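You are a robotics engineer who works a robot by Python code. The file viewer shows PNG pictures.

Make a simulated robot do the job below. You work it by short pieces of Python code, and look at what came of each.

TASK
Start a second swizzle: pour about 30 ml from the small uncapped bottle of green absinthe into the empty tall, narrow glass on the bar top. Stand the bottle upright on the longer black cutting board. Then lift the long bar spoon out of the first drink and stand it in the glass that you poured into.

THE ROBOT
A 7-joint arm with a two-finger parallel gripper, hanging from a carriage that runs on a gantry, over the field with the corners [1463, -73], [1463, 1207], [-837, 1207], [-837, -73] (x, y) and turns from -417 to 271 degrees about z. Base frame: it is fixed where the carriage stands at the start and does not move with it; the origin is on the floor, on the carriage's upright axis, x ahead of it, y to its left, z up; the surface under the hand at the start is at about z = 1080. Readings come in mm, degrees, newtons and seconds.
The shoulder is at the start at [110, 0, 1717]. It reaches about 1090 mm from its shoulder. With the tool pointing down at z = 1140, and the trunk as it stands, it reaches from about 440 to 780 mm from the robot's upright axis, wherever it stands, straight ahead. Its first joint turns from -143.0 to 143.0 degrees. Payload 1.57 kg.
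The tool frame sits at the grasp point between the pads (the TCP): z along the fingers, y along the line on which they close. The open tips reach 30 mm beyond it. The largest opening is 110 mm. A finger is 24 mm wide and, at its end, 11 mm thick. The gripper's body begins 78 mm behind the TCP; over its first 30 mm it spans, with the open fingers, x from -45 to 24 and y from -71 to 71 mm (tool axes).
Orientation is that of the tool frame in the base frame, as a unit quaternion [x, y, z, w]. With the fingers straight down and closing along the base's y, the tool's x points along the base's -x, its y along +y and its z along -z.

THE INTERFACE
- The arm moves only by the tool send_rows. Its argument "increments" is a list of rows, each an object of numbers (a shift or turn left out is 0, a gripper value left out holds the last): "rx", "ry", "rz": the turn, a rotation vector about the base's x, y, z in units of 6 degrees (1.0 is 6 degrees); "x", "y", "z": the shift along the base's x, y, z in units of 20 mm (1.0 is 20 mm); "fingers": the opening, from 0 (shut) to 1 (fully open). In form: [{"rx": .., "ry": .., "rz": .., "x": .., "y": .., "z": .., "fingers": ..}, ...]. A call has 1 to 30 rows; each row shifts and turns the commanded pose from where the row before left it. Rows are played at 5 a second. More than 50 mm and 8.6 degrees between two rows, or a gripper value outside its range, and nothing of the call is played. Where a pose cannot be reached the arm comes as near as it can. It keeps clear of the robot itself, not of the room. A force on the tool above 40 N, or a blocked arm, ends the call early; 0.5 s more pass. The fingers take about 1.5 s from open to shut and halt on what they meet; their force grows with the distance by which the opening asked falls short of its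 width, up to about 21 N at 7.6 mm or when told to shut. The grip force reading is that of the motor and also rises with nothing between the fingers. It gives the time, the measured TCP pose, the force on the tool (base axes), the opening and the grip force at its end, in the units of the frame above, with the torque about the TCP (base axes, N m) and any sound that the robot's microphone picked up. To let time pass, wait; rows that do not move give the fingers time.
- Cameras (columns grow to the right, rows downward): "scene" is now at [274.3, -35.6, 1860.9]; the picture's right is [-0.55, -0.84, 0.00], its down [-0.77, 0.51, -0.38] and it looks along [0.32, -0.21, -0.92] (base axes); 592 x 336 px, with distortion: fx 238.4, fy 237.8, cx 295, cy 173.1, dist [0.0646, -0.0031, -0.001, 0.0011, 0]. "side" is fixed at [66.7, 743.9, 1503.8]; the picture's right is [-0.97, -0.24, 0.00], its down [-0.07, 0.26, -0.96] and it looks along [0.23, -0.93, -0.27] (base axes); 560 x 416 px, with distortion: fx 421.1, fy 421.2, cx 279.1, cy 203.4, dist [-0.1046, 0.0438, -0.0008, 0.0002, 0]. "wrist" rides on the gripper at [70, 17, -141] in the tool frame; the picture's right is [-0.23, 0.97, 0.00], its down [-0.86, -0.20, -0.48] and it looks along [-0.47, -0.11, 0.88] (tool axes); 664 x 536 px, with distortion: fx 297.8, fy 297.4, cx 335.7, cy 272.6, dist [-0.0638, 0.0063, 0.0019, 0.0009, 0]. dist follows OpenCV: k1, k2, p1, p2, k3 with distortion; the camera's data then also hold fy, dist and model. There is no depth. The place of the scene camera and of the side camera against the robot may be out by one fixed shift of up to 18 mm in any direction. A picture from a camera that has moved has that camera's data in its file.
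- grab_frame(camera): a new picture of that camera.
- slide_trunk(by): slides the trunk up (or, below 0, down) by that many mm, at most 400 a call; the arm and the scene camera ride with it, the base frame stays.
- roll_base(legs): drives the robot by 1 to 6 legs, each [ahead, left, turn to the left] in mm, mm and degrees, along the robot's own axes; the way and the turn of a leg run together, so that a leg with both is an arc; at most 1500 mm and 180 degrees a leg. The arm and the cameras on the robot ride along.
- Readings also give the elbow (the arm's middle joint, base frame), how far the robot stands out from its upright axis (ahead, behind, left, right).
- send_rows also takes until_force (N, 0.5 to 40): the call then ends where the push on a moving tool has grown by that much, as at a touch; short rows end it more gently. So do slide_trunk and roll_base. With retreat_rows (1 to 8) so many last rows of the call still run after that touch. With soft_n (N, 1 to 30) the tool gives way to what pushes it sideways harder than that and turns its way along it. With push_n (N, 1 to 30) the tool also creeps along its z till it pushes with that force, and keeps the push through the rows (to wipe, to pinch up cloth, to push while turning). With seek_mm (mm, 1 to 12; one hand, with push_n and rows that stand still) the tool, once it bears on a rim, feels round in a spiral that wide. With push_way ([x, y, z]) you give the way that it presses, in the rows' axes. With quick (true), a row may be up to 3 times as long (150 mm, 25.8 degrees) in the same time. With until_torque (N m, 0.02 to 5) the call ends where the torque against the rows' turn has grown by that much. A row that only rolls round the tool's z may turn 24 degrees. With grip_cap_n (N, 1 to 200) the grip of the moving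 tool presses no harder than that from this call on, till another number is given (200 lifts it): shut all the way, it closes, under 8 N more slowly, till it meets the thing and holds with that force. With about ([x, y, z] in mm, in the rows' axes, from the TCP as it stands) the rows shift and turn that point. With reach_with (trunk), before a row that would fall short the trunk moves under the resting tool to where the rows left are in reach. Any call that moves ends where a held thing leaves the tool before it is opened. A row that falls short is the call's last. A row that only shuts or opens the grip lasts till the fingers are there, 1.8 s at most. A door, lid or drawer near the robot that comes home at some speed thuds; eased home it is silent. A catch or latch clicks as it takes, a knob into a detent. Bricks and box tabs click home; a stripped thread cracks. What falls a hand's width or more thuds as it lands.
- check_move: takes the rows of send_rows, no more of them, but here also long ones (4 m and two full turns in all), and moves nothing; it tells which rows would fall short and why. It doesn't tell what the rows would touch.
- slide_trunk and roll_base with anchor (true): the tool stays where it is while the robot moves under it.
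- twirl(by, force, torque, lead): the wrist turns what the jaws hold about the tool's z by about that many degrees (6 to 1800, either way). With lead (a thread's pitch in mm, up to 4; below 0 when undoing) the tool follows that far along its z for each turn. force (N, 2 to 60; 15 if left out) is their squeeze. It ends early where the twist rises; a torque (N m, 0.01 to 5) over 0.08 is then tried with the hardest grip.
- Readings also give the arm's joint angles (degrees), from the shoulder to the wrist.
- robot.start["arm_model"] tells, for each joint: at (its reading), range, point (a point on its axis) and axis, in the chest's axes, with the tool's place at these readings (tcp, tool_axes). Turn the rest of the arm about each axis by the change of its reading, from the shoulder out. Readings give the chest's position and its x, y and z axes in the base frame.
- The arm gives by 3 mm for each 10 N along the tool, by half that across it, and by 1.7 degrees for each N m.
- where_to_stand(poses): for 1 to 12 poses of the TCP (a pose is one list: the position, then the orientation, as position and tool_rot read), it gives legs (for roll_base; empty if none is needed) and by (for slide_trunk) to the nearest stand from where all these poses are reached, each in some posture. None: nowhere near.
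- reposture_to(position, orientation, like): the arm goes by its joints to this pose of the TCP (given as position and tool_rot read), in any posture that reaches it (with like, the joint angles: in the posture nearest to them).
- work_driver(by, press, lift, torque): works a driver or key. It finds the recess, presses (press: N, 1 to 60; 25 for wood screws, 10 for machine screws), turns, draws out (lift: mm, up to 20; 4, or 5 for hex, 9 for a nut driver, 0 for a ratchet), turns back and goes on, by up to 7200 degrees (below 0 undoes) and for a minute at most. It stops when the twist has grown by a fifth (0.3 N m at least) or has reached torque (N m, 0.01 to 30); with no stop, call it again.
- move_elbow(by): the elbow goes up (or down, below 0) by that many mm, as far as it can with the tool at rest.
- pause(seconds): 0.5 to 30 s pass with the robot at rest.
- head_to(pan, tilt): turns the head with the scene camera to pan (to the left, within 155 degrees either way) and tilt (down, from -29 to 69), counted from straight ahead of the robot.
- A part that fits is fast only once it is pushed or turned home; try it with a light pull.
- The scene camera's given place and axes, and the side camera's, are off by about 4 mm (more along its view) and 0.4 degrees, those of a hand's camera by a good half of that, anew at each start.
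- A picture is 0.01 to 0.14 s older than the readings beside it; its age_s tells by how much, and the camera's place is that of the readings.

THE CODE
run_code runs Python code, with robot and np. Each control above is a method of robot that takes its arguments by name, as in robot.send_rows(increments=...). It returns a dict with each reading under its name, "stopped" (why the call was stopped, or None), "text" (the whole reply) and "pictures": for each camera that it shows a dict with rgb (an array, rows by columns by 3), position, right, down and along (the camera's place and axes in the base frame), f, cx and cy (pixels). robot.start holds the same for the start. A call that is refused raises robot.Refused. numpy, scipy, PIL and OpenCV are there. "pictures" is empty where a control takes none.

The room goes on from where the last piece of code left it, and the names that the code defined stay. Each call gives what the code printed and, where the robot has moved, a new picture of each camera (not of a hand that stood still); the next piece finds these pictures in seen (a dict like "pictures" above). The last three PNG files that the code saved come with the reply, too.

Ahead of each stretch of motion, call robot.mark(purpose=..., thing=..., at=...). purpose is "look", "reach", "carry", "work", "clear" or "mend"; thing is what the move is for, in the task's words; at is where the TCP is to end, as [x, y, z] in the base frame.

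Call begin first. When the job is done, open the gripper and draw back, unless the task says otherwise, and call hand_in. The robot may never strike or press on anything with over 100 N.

Request:
begin()

```text
The code runs in /workdir/runs/start0.
time: 0.0
position: [753.4, -227.5, 1445.6]
tool_rot: [0.001, 1.0, 0.001, 0.0]
ft_force: [0.0, 0.7, 0.6]
ft_torque: [0.02, 0.0, -0.02]
finger_gap: 109.9
gripper_force: 0.1
joint angles: [26.1, 36.7, -4.2, 0.7, 3.2, -37.6, -16.9]
elbow: [546.8, -165.6, 1698.6]
trunk travel left (down, up): [-570.0, 25.0]
robot x, y, heading: [0.9, -1.8, 0.1]
stands out: [816.0, 140.0, 102.0, 299.0]
chest position: [-1.0, 1.2, 1631.8]
chest axes: [[1.0, 0.0, 0.0], [0.0, 1.0, 0.0], [0.0, 0.0, 1.0]]
head pan, tilt: [-33.3, 67.5]
at 0 s; pictures: scene, wrist, side
```

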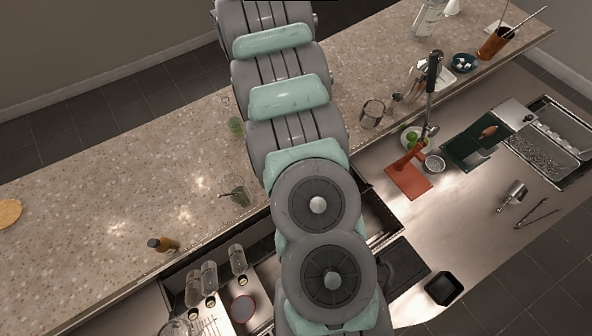

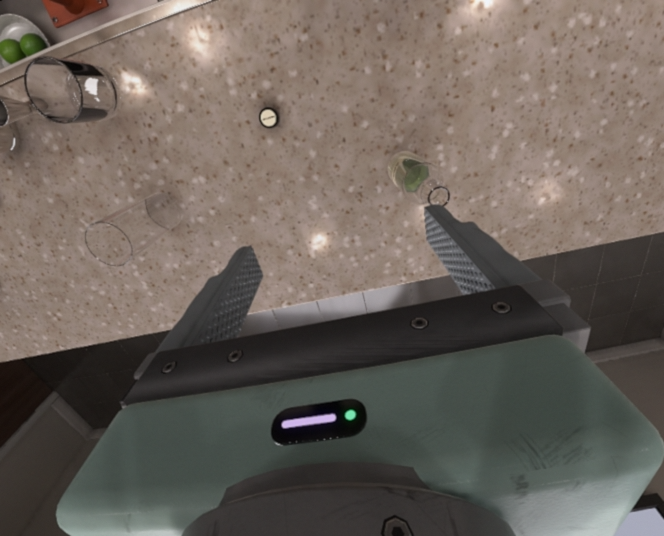

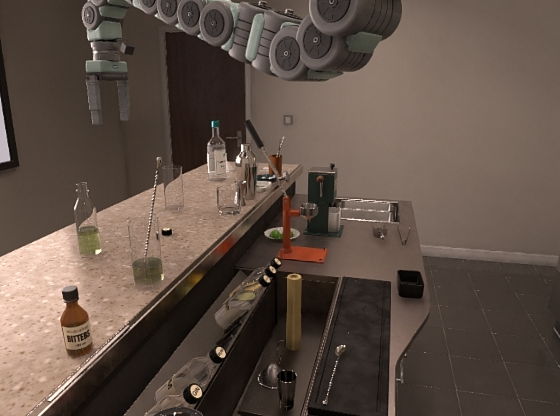

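```python
import cv2, json
from PIL import Image
print(robot.start.keys())
print(robot.start['arm_model'])
P0=robot.start['pictures']
for k,p in P0.items():
    print(k,{a:b for a,b in p.items() if a!='rgb'})
def save(p,name,box=None,s=3):
    im=Image.fromarray(p['rgb'])
    if box: im=im.crop(box)
    im=im.resize((im.width*s,im.height*s),Image.BICUBIC); im.save(name)
save(P0['scene'],'a.png');save(P0['side'],'b.png');save(P0['wrist'],'c.png',s=2)
```

```text
dict_keys(['stopped', 'text', 'time', 'position', 'tool_rot', 'ft_force', 'ft_torque', 'finger_gap', 'gripper_force', 'joint angles', 'elbow', 'trunk travel left (down, up)', 'robot x, y, heading', 'stands out', 'chest position', 'chest axes', 'head pan, tilt', 'pictures', 'arm_model'])
{'at': [26.11, 36.69, -4.25, 0.73, 3.21, -37.59, -16.89], 'range': [[-141.0, 141.0], [-24.0, 37.0], [-36.0, 36.0], [-17.0, 37.0], [-164.0, 164.0], [-39.0, 39.0], [-172.0, 172.0]], 'point': [[110.0, 0.0, 85.0], [201.0, -44.6, -70.9], [312.9, -94.1, -26.2], [545.6, -165.3, 66.8], [603.1, -182.8, 92.0], [753.5, -228.4, 46.6], [753.5, -228.3, -13.4]], 'axis': [[0.0, 0.0, -1.0], [-1.3205, -2.6938, 0.0], [0.6159, -0.3019, -1.8787], [-1.2427, -3.7967, 0.2028], [0.8823, -0.2681, 0.3868], [-0.8711, -2.8707, -0.003], [0.0, 0.001, -1.0]], 'slides': [False, False, False, False, False, False, False], 'tcp': [753.5, -228.1, -186.4], 'tool_axes': [[-1.0, -0.0002, 0.0], [-0.0002, 1.0, 0.001], [0.0, 0.001, -1.0]]}
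scene {'position': array([ 274.3,  -35.6, 1860.9]), 'right': array([-0.5484, -0.8362,  0.    ]), 'down': array([-0.7728,  0.5068, -0.3819]), 'along': array([ 0.3194, -0.2094, -0.9242]), 'f': 238.4, 'cx': 295.0, 'cy': 173.1, 'fy': 237.8, 'dist': array([ 0.0646, -0.0031, -0.001 ,  0.0011,  0.    ]), 'model': 'radial', 'age_s': 0.03}
wrist {'position': array([ 683.4, -210.9, 1587.1]), 'right': array([0.2269, 0.9739, 0.0017]), 'down': array([ 0.855 , -0.2001,  0.4786]), 'along': array([ 0.4665, -0.1071, -0.878 ]), 'f': 297.8, 'cx': 335.7, 'cy': 272.6, 'fy': 297.4, 'dist': array([-0.0638,  0.0063,  0.0019,  0.0009,  0.    ]), 'model': 'radial', 'age_s': 0.023}
side {'position': array([  66.7,  743.9, 1503.8]), 'right': array([-0.9704, -0.2415,  0.    ]), 'down': array([-0.0658,  0.2645, -0.9621]), 'along': array([ 0.2324, -0.9337, -0.2725]), 'f': 421.1, 'cx': 279.1, 'cy': 203.4, 'fy': 421.2, 'dist': array([-0.1046,  0.0438, -0.0008,  0.0002,  0.    ]), 'model': 'radial', 'age_s': 0.094}
at 0 s; pictures: a.png, b.png, c.png
```

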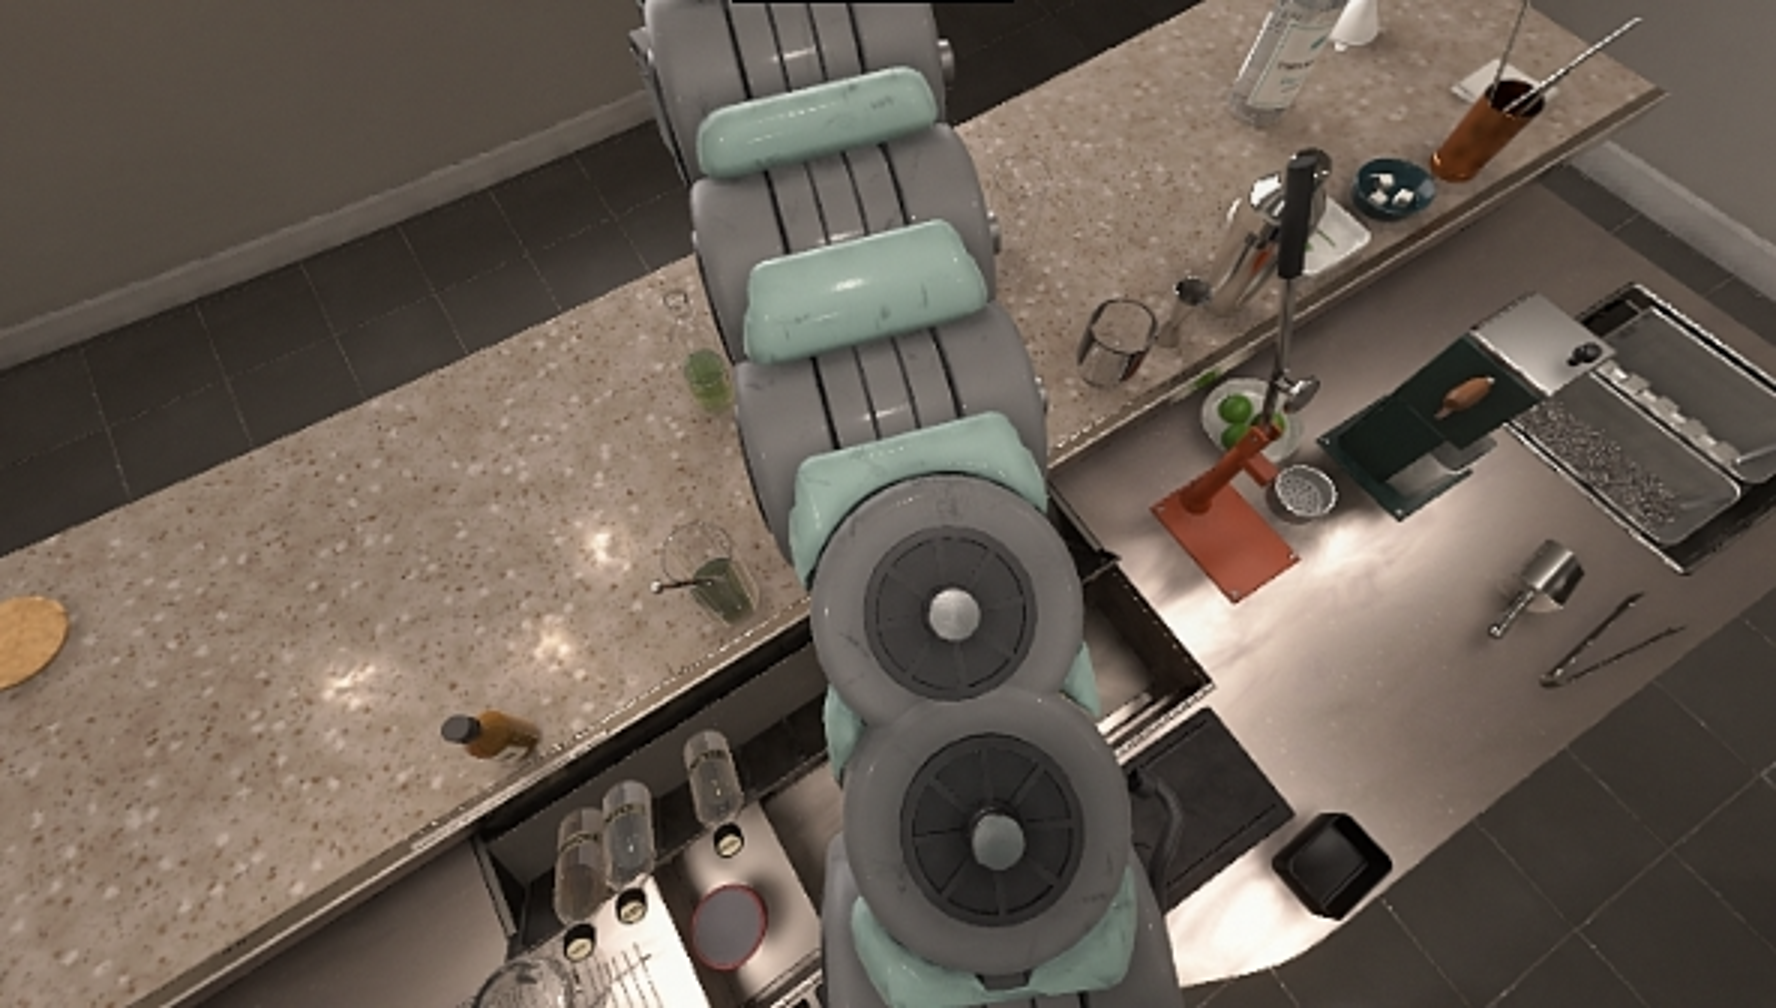

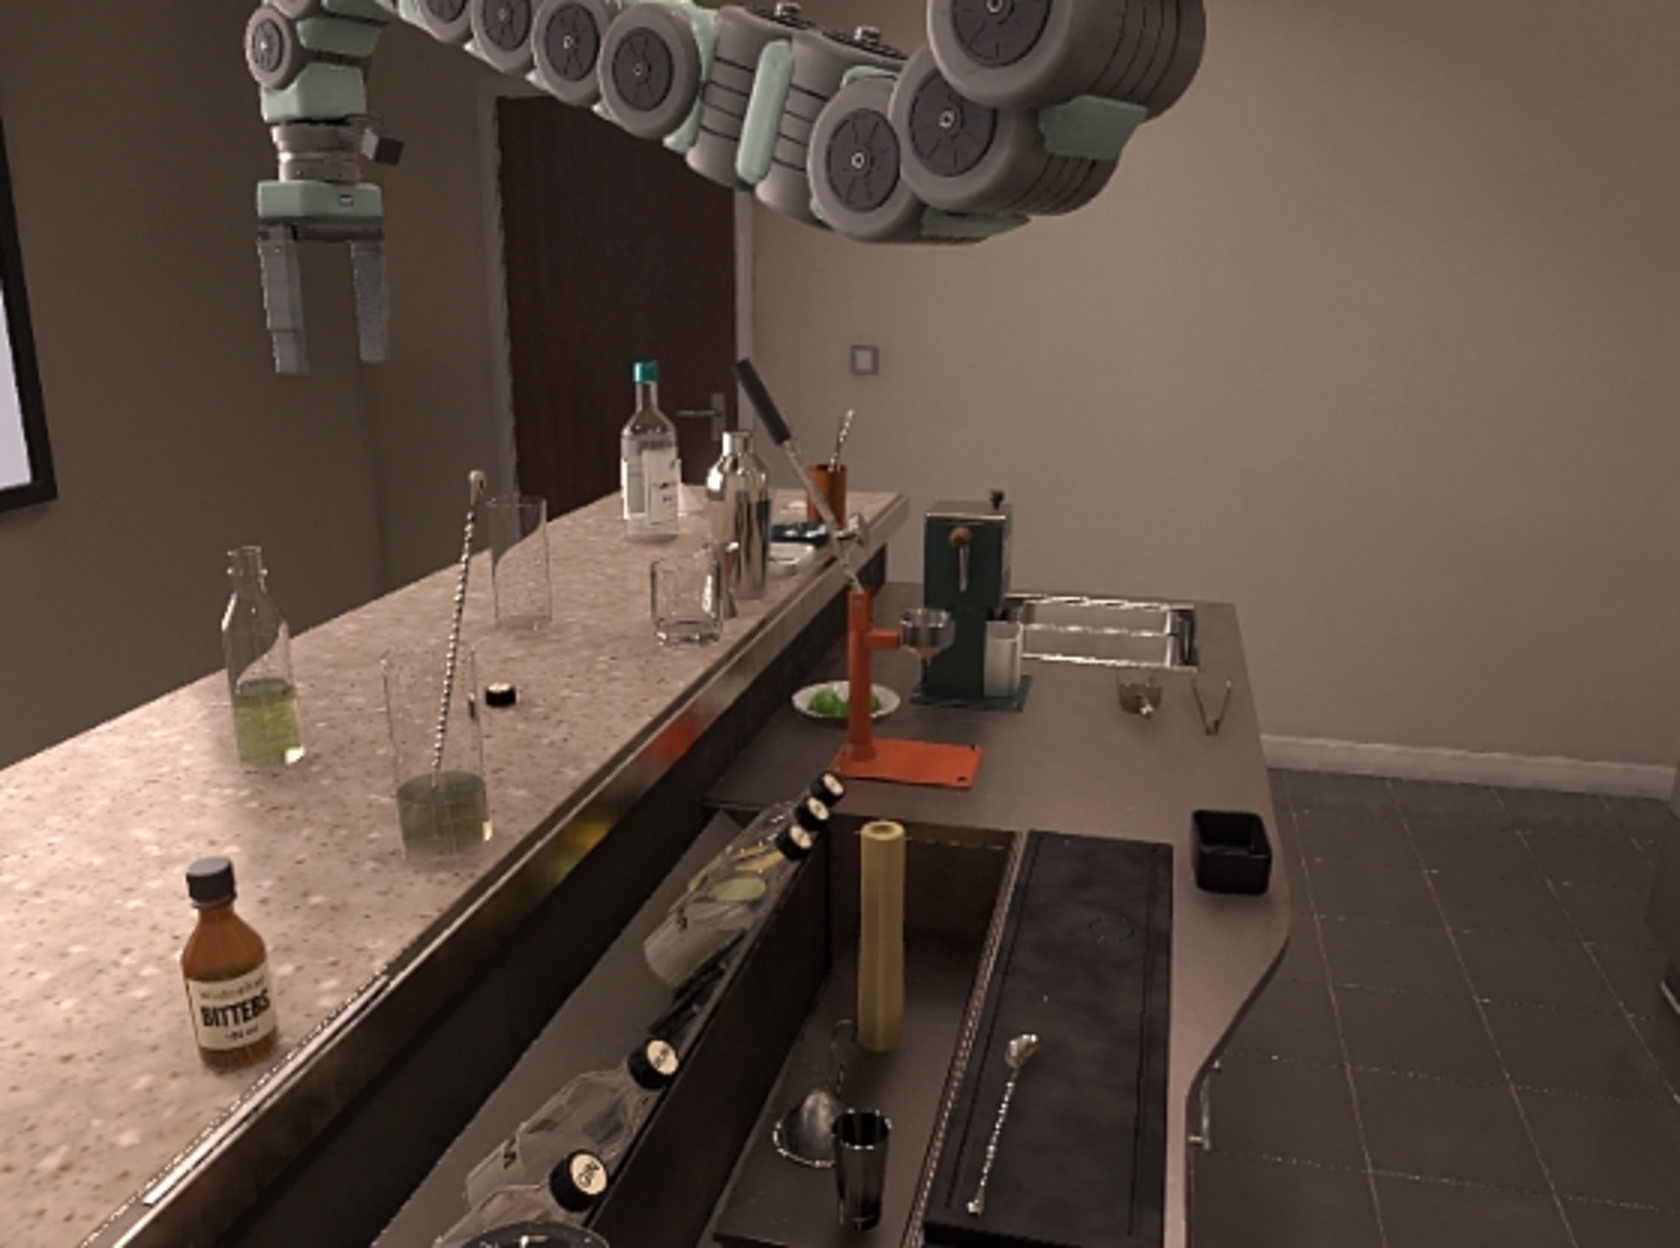

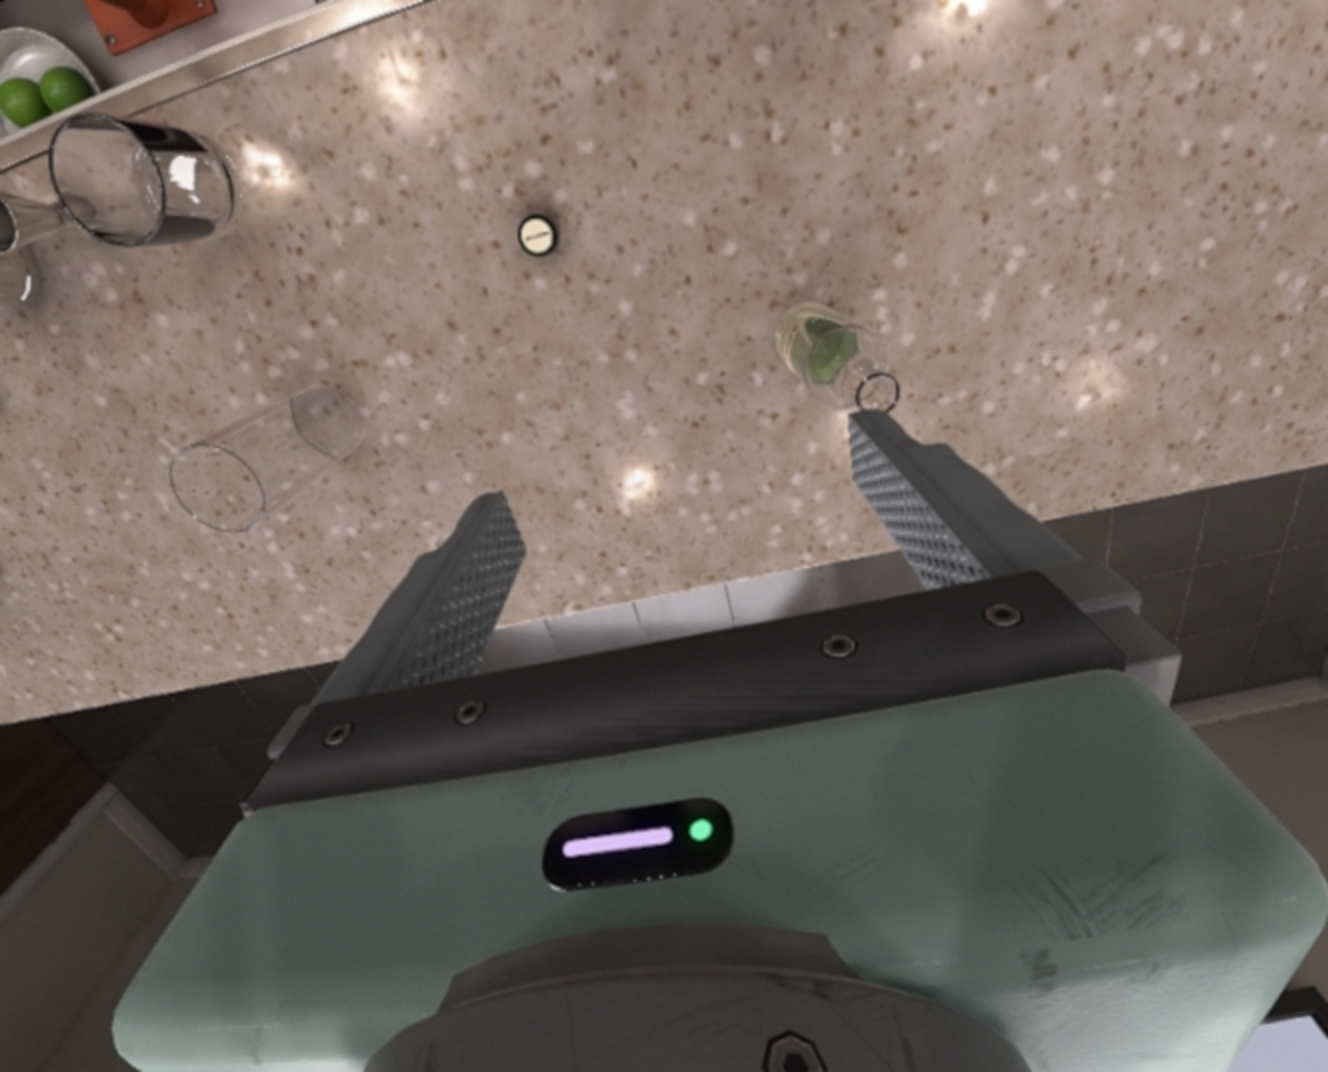

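```python
from scipy.spatial.transform import Rotation as R
from scipy.optimize import least_squares
def KM(p): return np.array([[p['f'],0,p['cx']],[0,p.get('fy',p['f']),p['cy']],[0,0,1.]])
def ray(p,uv):
    n=cv2.undistortPointsIter(np.array([[uv]],float),KM(p),np.array(p['dist']),None,None,(3,100,1e-9))[0,0]
    d=n[0]*np.array(p['right'])+n[1]*np.array(p['down'])+np.array(p['along'])
    return np.array(p['position'],float),d/np.linalg.norm(d)
def onz(p,uv,z):
    o,d=ray(p,uv); return o+d*(z-o[2])/d[2]
def proj(p,X):
    X=np.atleast_2d(X).astype(float)-p['position']
    C=np.stack([X@p['right'],X@p['down'],X@p['along']],1)
    return cv2.projectPoints(C,np.zeros(3),np.zeros(3),KM(p),np.array(p['dist']))[0][:,0]
def tri(*obs):
    A=np.zeros((3,3));b=np.zeros(3);rs=[]
    for p,uv in obs:
        o,d=ray(p,uv);M=np.eye(3)-np.outer(d,d);A+=M;b+=M@o;rs.append((o,M))
    X=np.linalg.solve(A,b)
    return X.round(1),[round(float(np.linalg.norm(M@(X-o))),1) for o,M in rs]
def zoom(p,name,box,s=8,pts=None,gain=None,step=10):
    x0,y0,x1,y1=box
    a=p['rgb'][y0:y1,x0:x1].astype(np.float32)
    if gain:
        m=a.mean(); a=np.clip((a-m)*gain+128,0,255)
    a=np.clip(cv2.resize(a,None,fx=s,fy=s,interpolation=cv2.INTER_CUBIC),0,255).astype(np.uint8).copy()
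    for u in range((x0+step-1)//step*step,x1,step):
        x=int((u-x0+.5)*s); cv2.line(a,(x,0),(x,8),(255,255,0),1); cv2.putText(a,str(u),(x-12,20),0,.4,(255,255,0),1)
    for v in range((y0+step-1)//step*step,y1,step):
        y=int((v-y0+.5)*s); cv2.line(a,(0,y),(8,y),(255,255,0),1); cv2.putText(a,str(v),(10,y+4),0,.4,(255,255,0),1)
    if pts is not None:
        for u,v in pts:
            cv2.circle(a,(int(round((u-x0+.5)*s)),int(round((v-y0+.5)*s))),1,(0,255,255),-1)
    if name: Image.fromarray(a).save(name)
    return a
def avg(cam,n=8):
    ps=[robot.grab_frame(camera=cam)['pictures'][cam] for _ in range(n)]
    p=dict(ps[-1]); p['rgb']=np.mean([q['rgb'].astype(float) for q in ps],0).round().astype(np.uint8); return p
A0={c:avg(c,6) for c in ['scene','side','wrist']}
zoom(A0['side'],'a.png',(60,145,200,295),8)
zoom(A0['wrist'],'b.png',(370,135,470,220),10,gain=1.8)
zoom(A0['wrist'],'c.png',(70,180,200,280),9,gain=2.5)
```

```text
at 0 s; pictures: a.png, b.png, c.png
```

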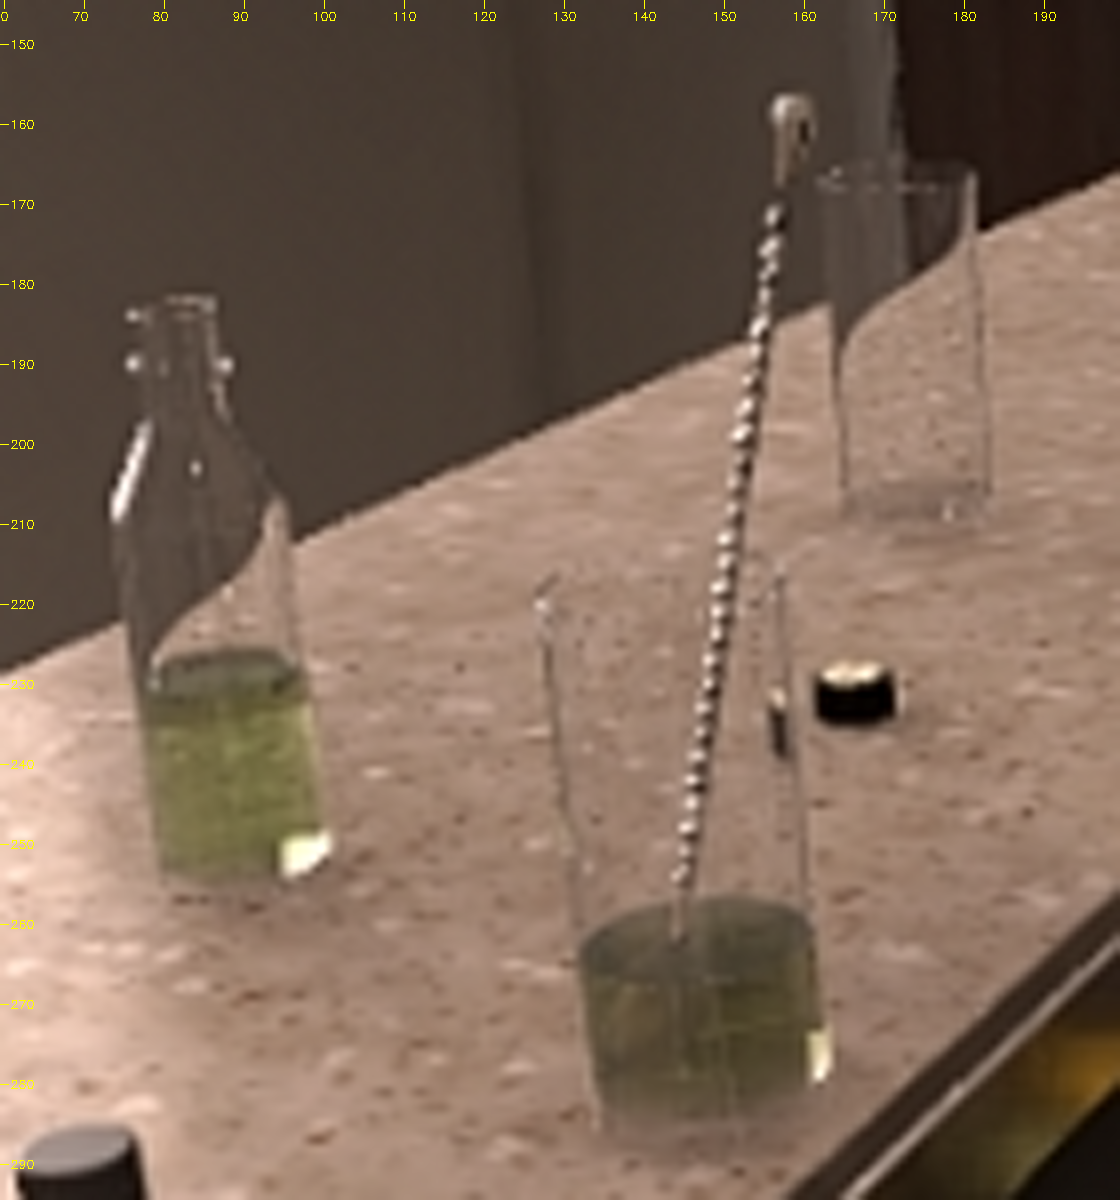

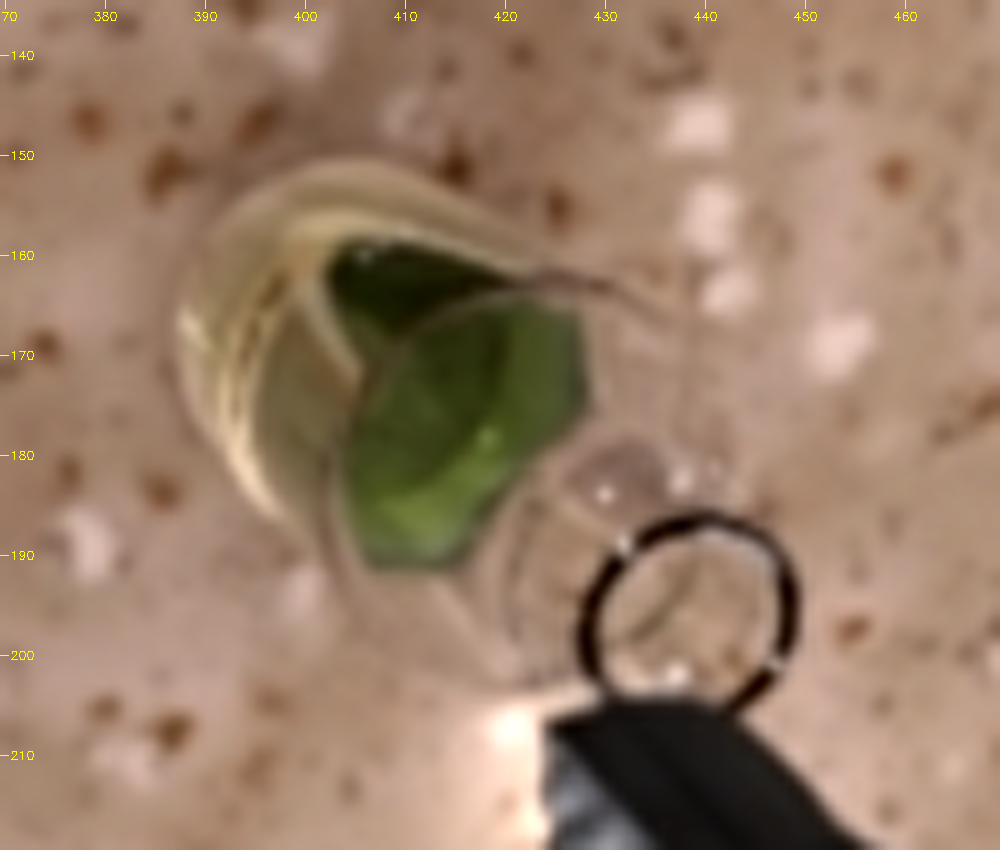

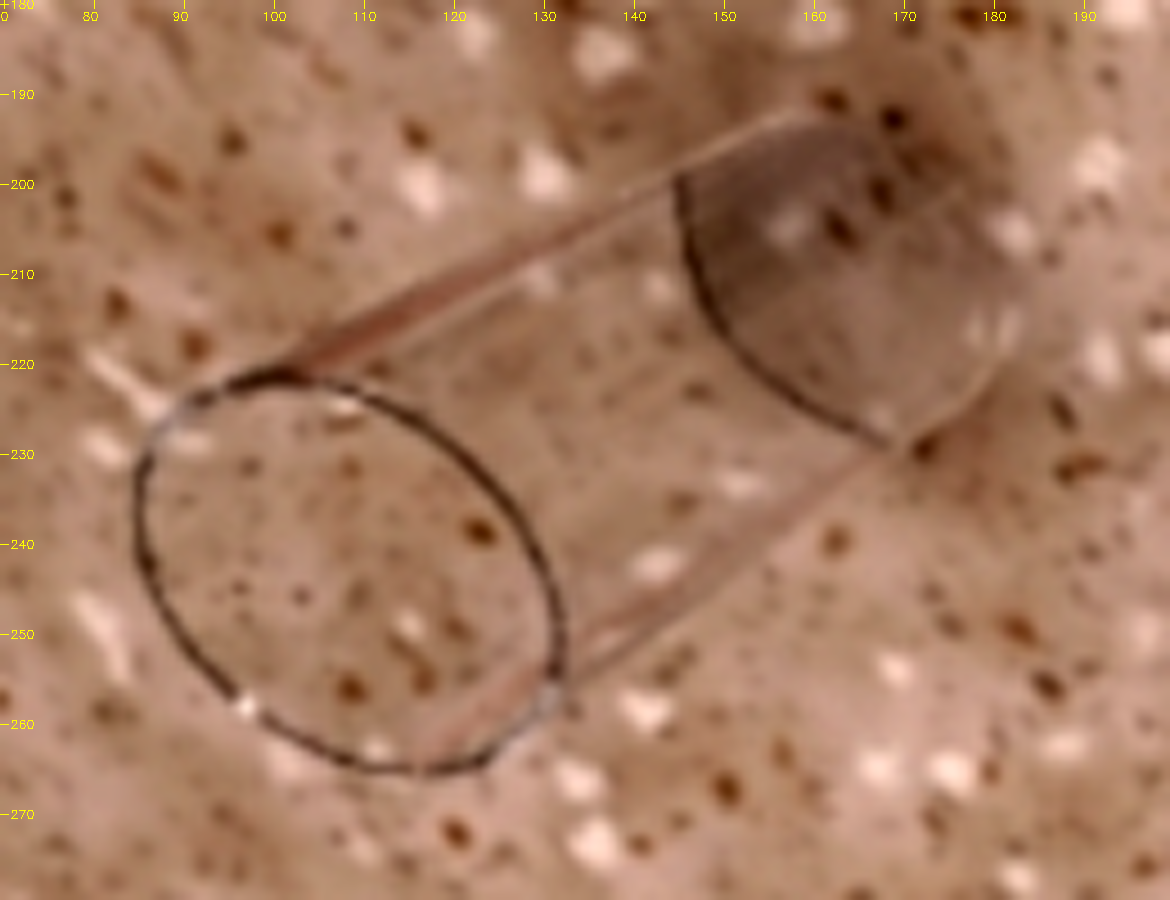

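```python
S,W,C=A0['side'],A0['wrist'],A0['scene']
print('mouth',tri((S,(81.2,183)),(W,(438.4,196.5))), tri((C,(225,99.5)),(W,(438.4,196.5))),tri((C,(225,99.5)),(S,(81.2,183))))
print('rim',tri((S,(171.6,166.6)),(W,(108.4,243.2))))
print('cap',tri((S,(166,228.7)),(W,(268.3,117.5))))
print('glass base',onz(W,(165,210),1080),onz(S,(174.2,208),1080))
print('bottle base',onz(W,(406,169.5),1080),onz(S,(90,252.5),1080))
print('spoon top',tri((S,(158.3,158.5)),(C,(218.5,195))))
print('drink rim',tri((S,(142,219)),(C,(232.2,184))))
print('drink base',onz(S,(148.5,282),1080))
print('bitters cap',tri((S,(69.7,288.3)),(C,(151.5,242.7))))
tcp=np.array(robot.start['position'])
pts=[tcp+[sx*12,sy*y,-30] for sx in(-1,1) for sy in(-1,1) for y in (55,66)]
zoom(S,'a.png',(75,50,145,135),10,pts=proj(S,pts))
zoom(C,'b.png',(200,85,280,220),8,gain=1.5)
zoom(S,'c.png',(280,250,450,416),6,gain=2)
```

```text
mouth (array([ 789.9, -117.8, 1269.3]), [4.3, 4.3]) (array([ 782.3, -123.5, 1285.3]), [1.9, 1.9]) (array([ 800. , -124.5, 1268.3]), [0.7, 0.7])
rim (array([ 759.7, -533.3, 1236.8]), [2.9, 2.9])
cap (array([ 667.8, -306.5, 1097.4]), [3.7, 3.7])
glass base [ 759.47724489 -539.68855585 1080.        ] [ 777.72764984 -558.70167811 1080.        ]
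bottle base [ 790.24005283 -115.96061683 1080.        ] [ 799.83530961 -121.90292046 1080.        ]
spoon top (array([ 491.6,   17.5, 1366.5]), [1.0, 1.0])
drink rim (array([ 561.1,  -13.7, 1227.1]), [1.2, 1.2])
drink base [ 556.19623814   -8.98798116 1080.        ]
bitters cap (array([ 545.8,  240.6, 1189.4]), [1.9, 1.9])
at 0 s; pictures: a.png, b.png, c.png
```

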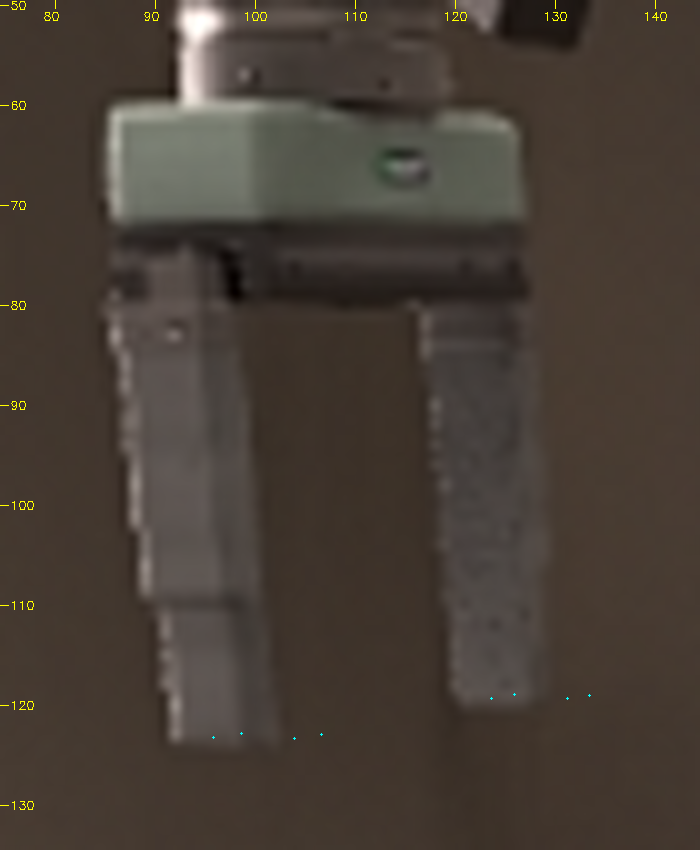

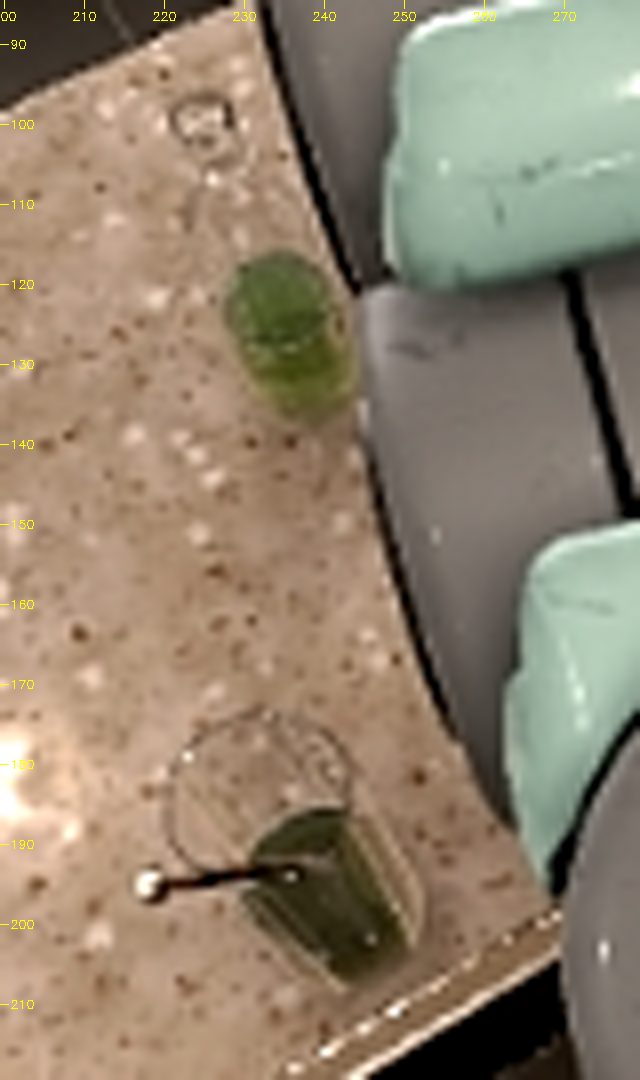

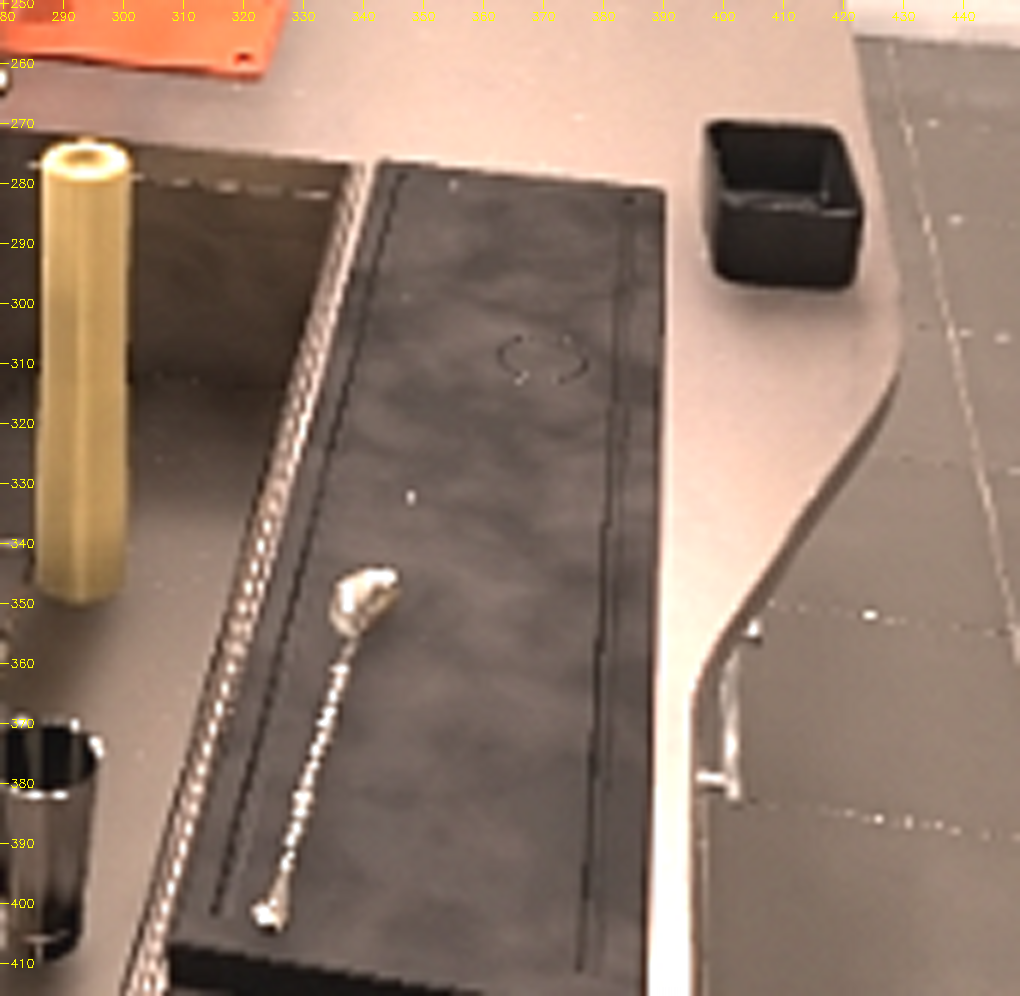

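```python
print(tri((S,(342.5,276.3)),(C,(403,235.7))),tri((S,(390,281)),(C,(431.3,272))))
for uv in [(342.5,276.3),(390,281),(307.5,406),(360,415)]: print(onz(S,uv,880))
robot.mark(purpose='look',thing='black cutting boards',at=list(tcp))
r=robot.head_to(pan=100,tilt=69)
print(r['text'])
C1=avg('scene',5); save(C1,'a.png')
```

```text
(array([ 161.8, -441.1,  939.6]), [0.2, 0.2]) (array([  20.2, -434.7,  942.2]), [1.0, 1.0])
[ 171.63958387 -566.36235309  880.        ]
[  13.98295277 -566.08954269  880.        ]
[177.74735514  59.02893336 880.        ]
[ 71.93754948  60.01176698 880.        ]
time: 2.5
position: [753.4, -227.5, 1445.5]
tool_rot: [0.001, 1.0, 0.001, 0.0]
ft_force: [-0.2, -0.9, -0.2]
ft_torque: [-0.04, 0.0, 0.01]
finger_gap: 109.9
gripper_force: 0.1
joint angles: [26.1, 36.7, -4.2, 0.7, 3.2, -37.6, -16.9]
elbow: [546.8, -165.6, 1698.6]
trunk travel left (down, up): [-570.0, 25.0]
robot x, y, heading: [0.9, -1.8, 0.1]
stands out: [816.0, 140.0, 102.0, 299.0]
chest position: [-1.0, 1.2, 1631.8]
chest axes: [[1.0, 0.0, 0.0], [0.0, 1.0, 0.0], [0.0, 0.0, 1.0]]
head pan, tilt: [100.1, 68.8]
at 3 s; pictures: scene, wrist, side, a.png
```

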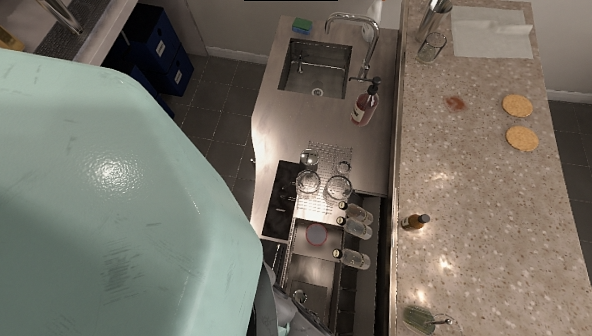

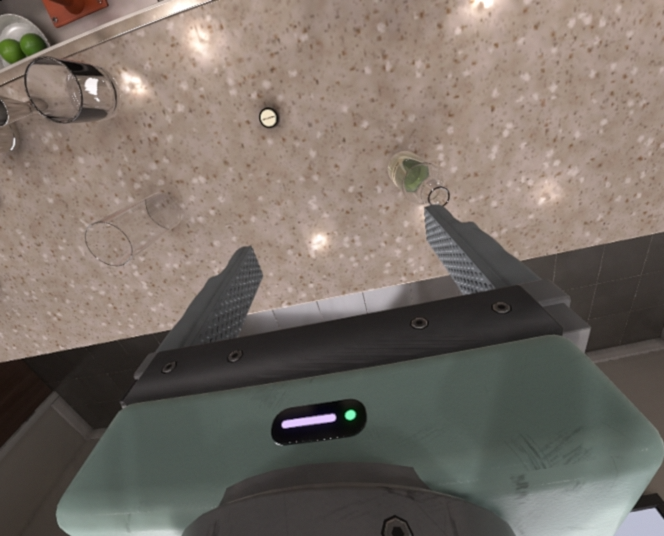

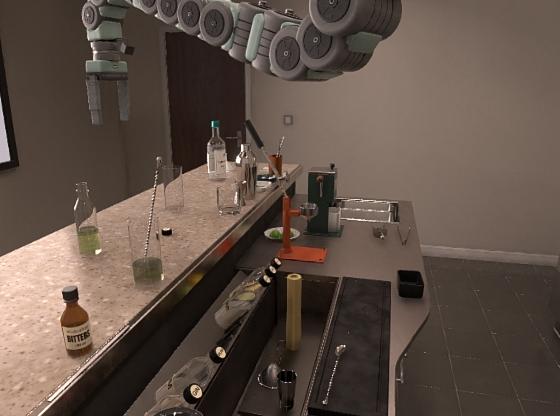

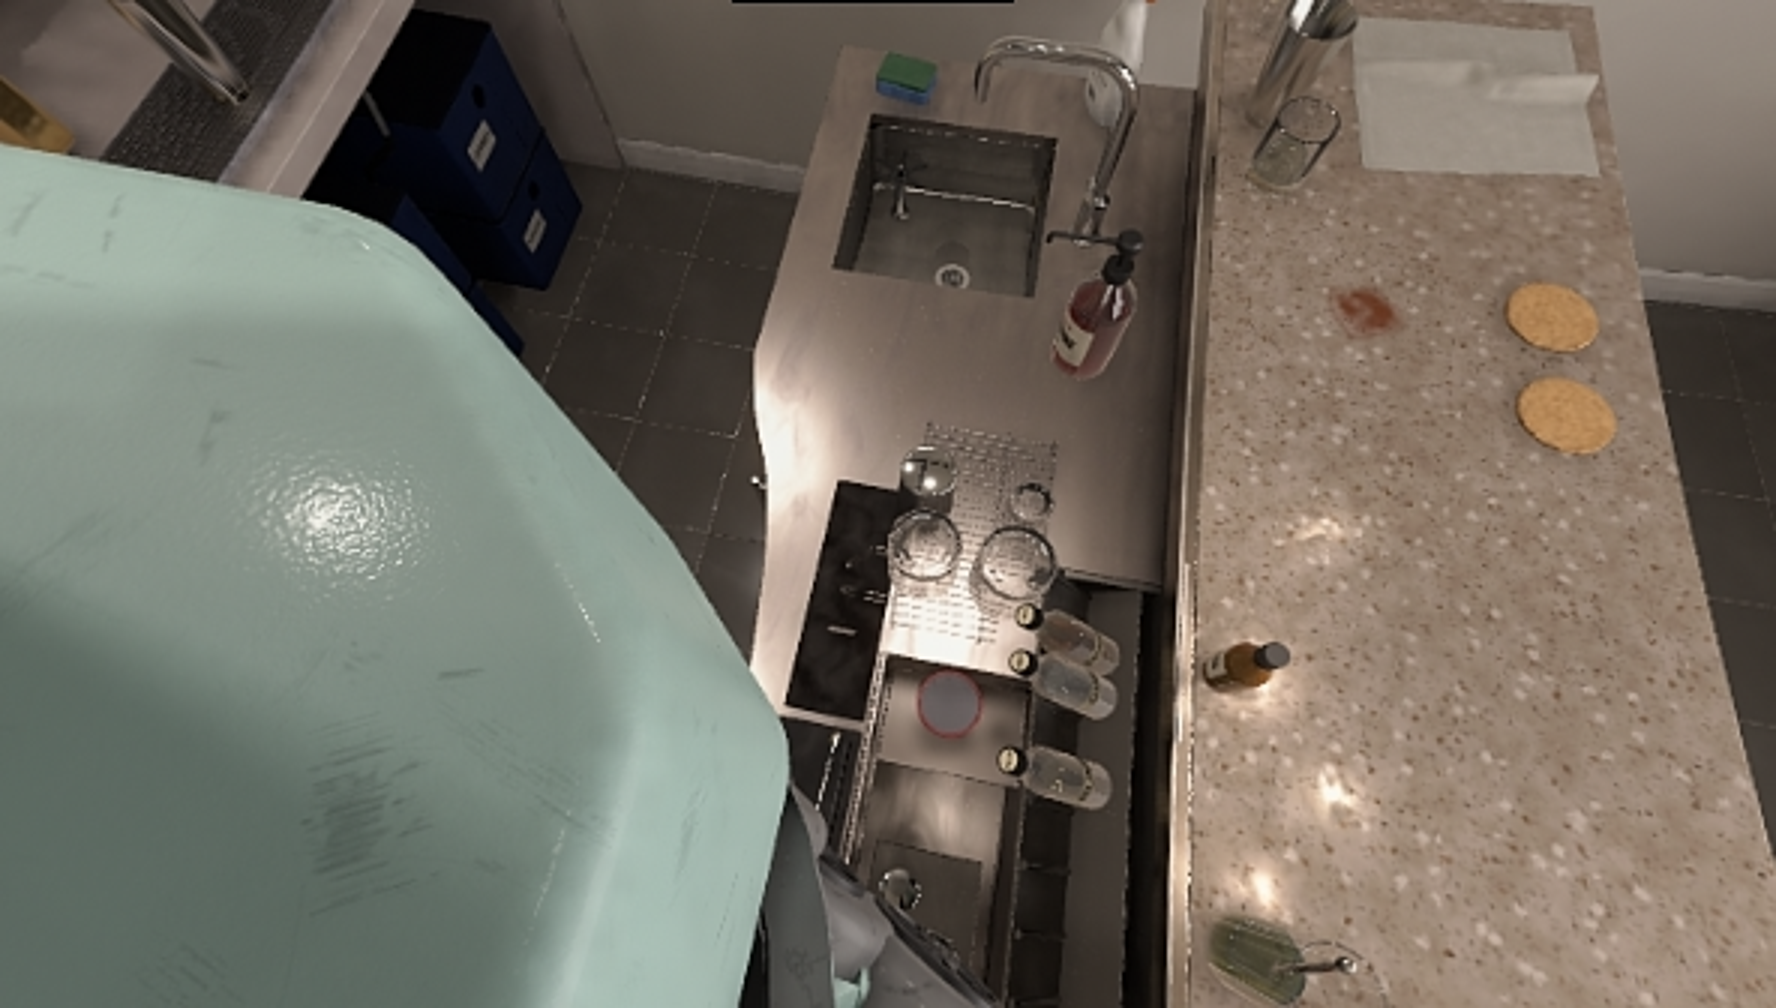

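```python
print({a:b for a,b in C1.items() if a!='rgb'})
for uv in [(279,160.3),(261.5,235.5),(287,239.5),(286.5,243)]: print(onz(C1,uv,935).round())
print('back counter',[onz(C1,uv,950).round() for uv in [(100,66),(137,1)]])
zoom(C1,'a.png',(390,290,480,336),12,gain=1.5)
zoom(S,'b.png',(66,175,110,262),14,gain=1.6,step=5)
q=robot.start['tool_rot']
def Rtool(yaw,pitch):
    # tool z heads along yaw, pitched down; tool x up
    z=np.array([np.cos(np.radians(pitch)),0,-np.sin(np.radians(pitch))]); x=np.array([np.sin(np.radians(pitch)),0,np.cos(np.radians(pitch))])
    return R.from_euler('z',yaw,degrees=True)*R.from_matrix(np.stack([x,np.cross(z,x),z],1))
print(robot.where_to_stand(poses=[[790,-116,1180]+list(Rtool(0,30).as_quat())]))
print(robot.check_move(increments=[{'z':-10,'ry':-5}]))
```

```text
{'position': array([ 209.1,   61.8, 1859.4]), 'right': array([0.9846, 0.1746, 0.    ]), 'down': array([ 0.1629, -0.9182, -0.3611]), 'along': array([-0.0631,  0.3555, -0.9325]), 'f': 238.4, 'cx': 295.0, 'cy': 173.1, 'fy': 237.8, 'dist': array([ 0.0646, -0.0031, -0.001 ,  0.0011,  0.    ]), 'model': 'radial', 'age_s': 0.052}
[ 69. 460. 935.]
[ 67. 144. 935.]
[164. 146. 935.]
[164. 134. 935.]
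back counter [array([-846.,  778.,  950.]), array([-847., 1224.,  950.])]
{'stopped': None, 'text': 'legs: []\nby: 0.0', 'legs': [], 'by': 0.0, 'pictures': {}}
{'stopped': None, 'text': 'every row is in reach', 'every row is in reach': '', 'pictures': {}}
at 3 s; pictures: scene, wrist, side, a.png, b.png
```

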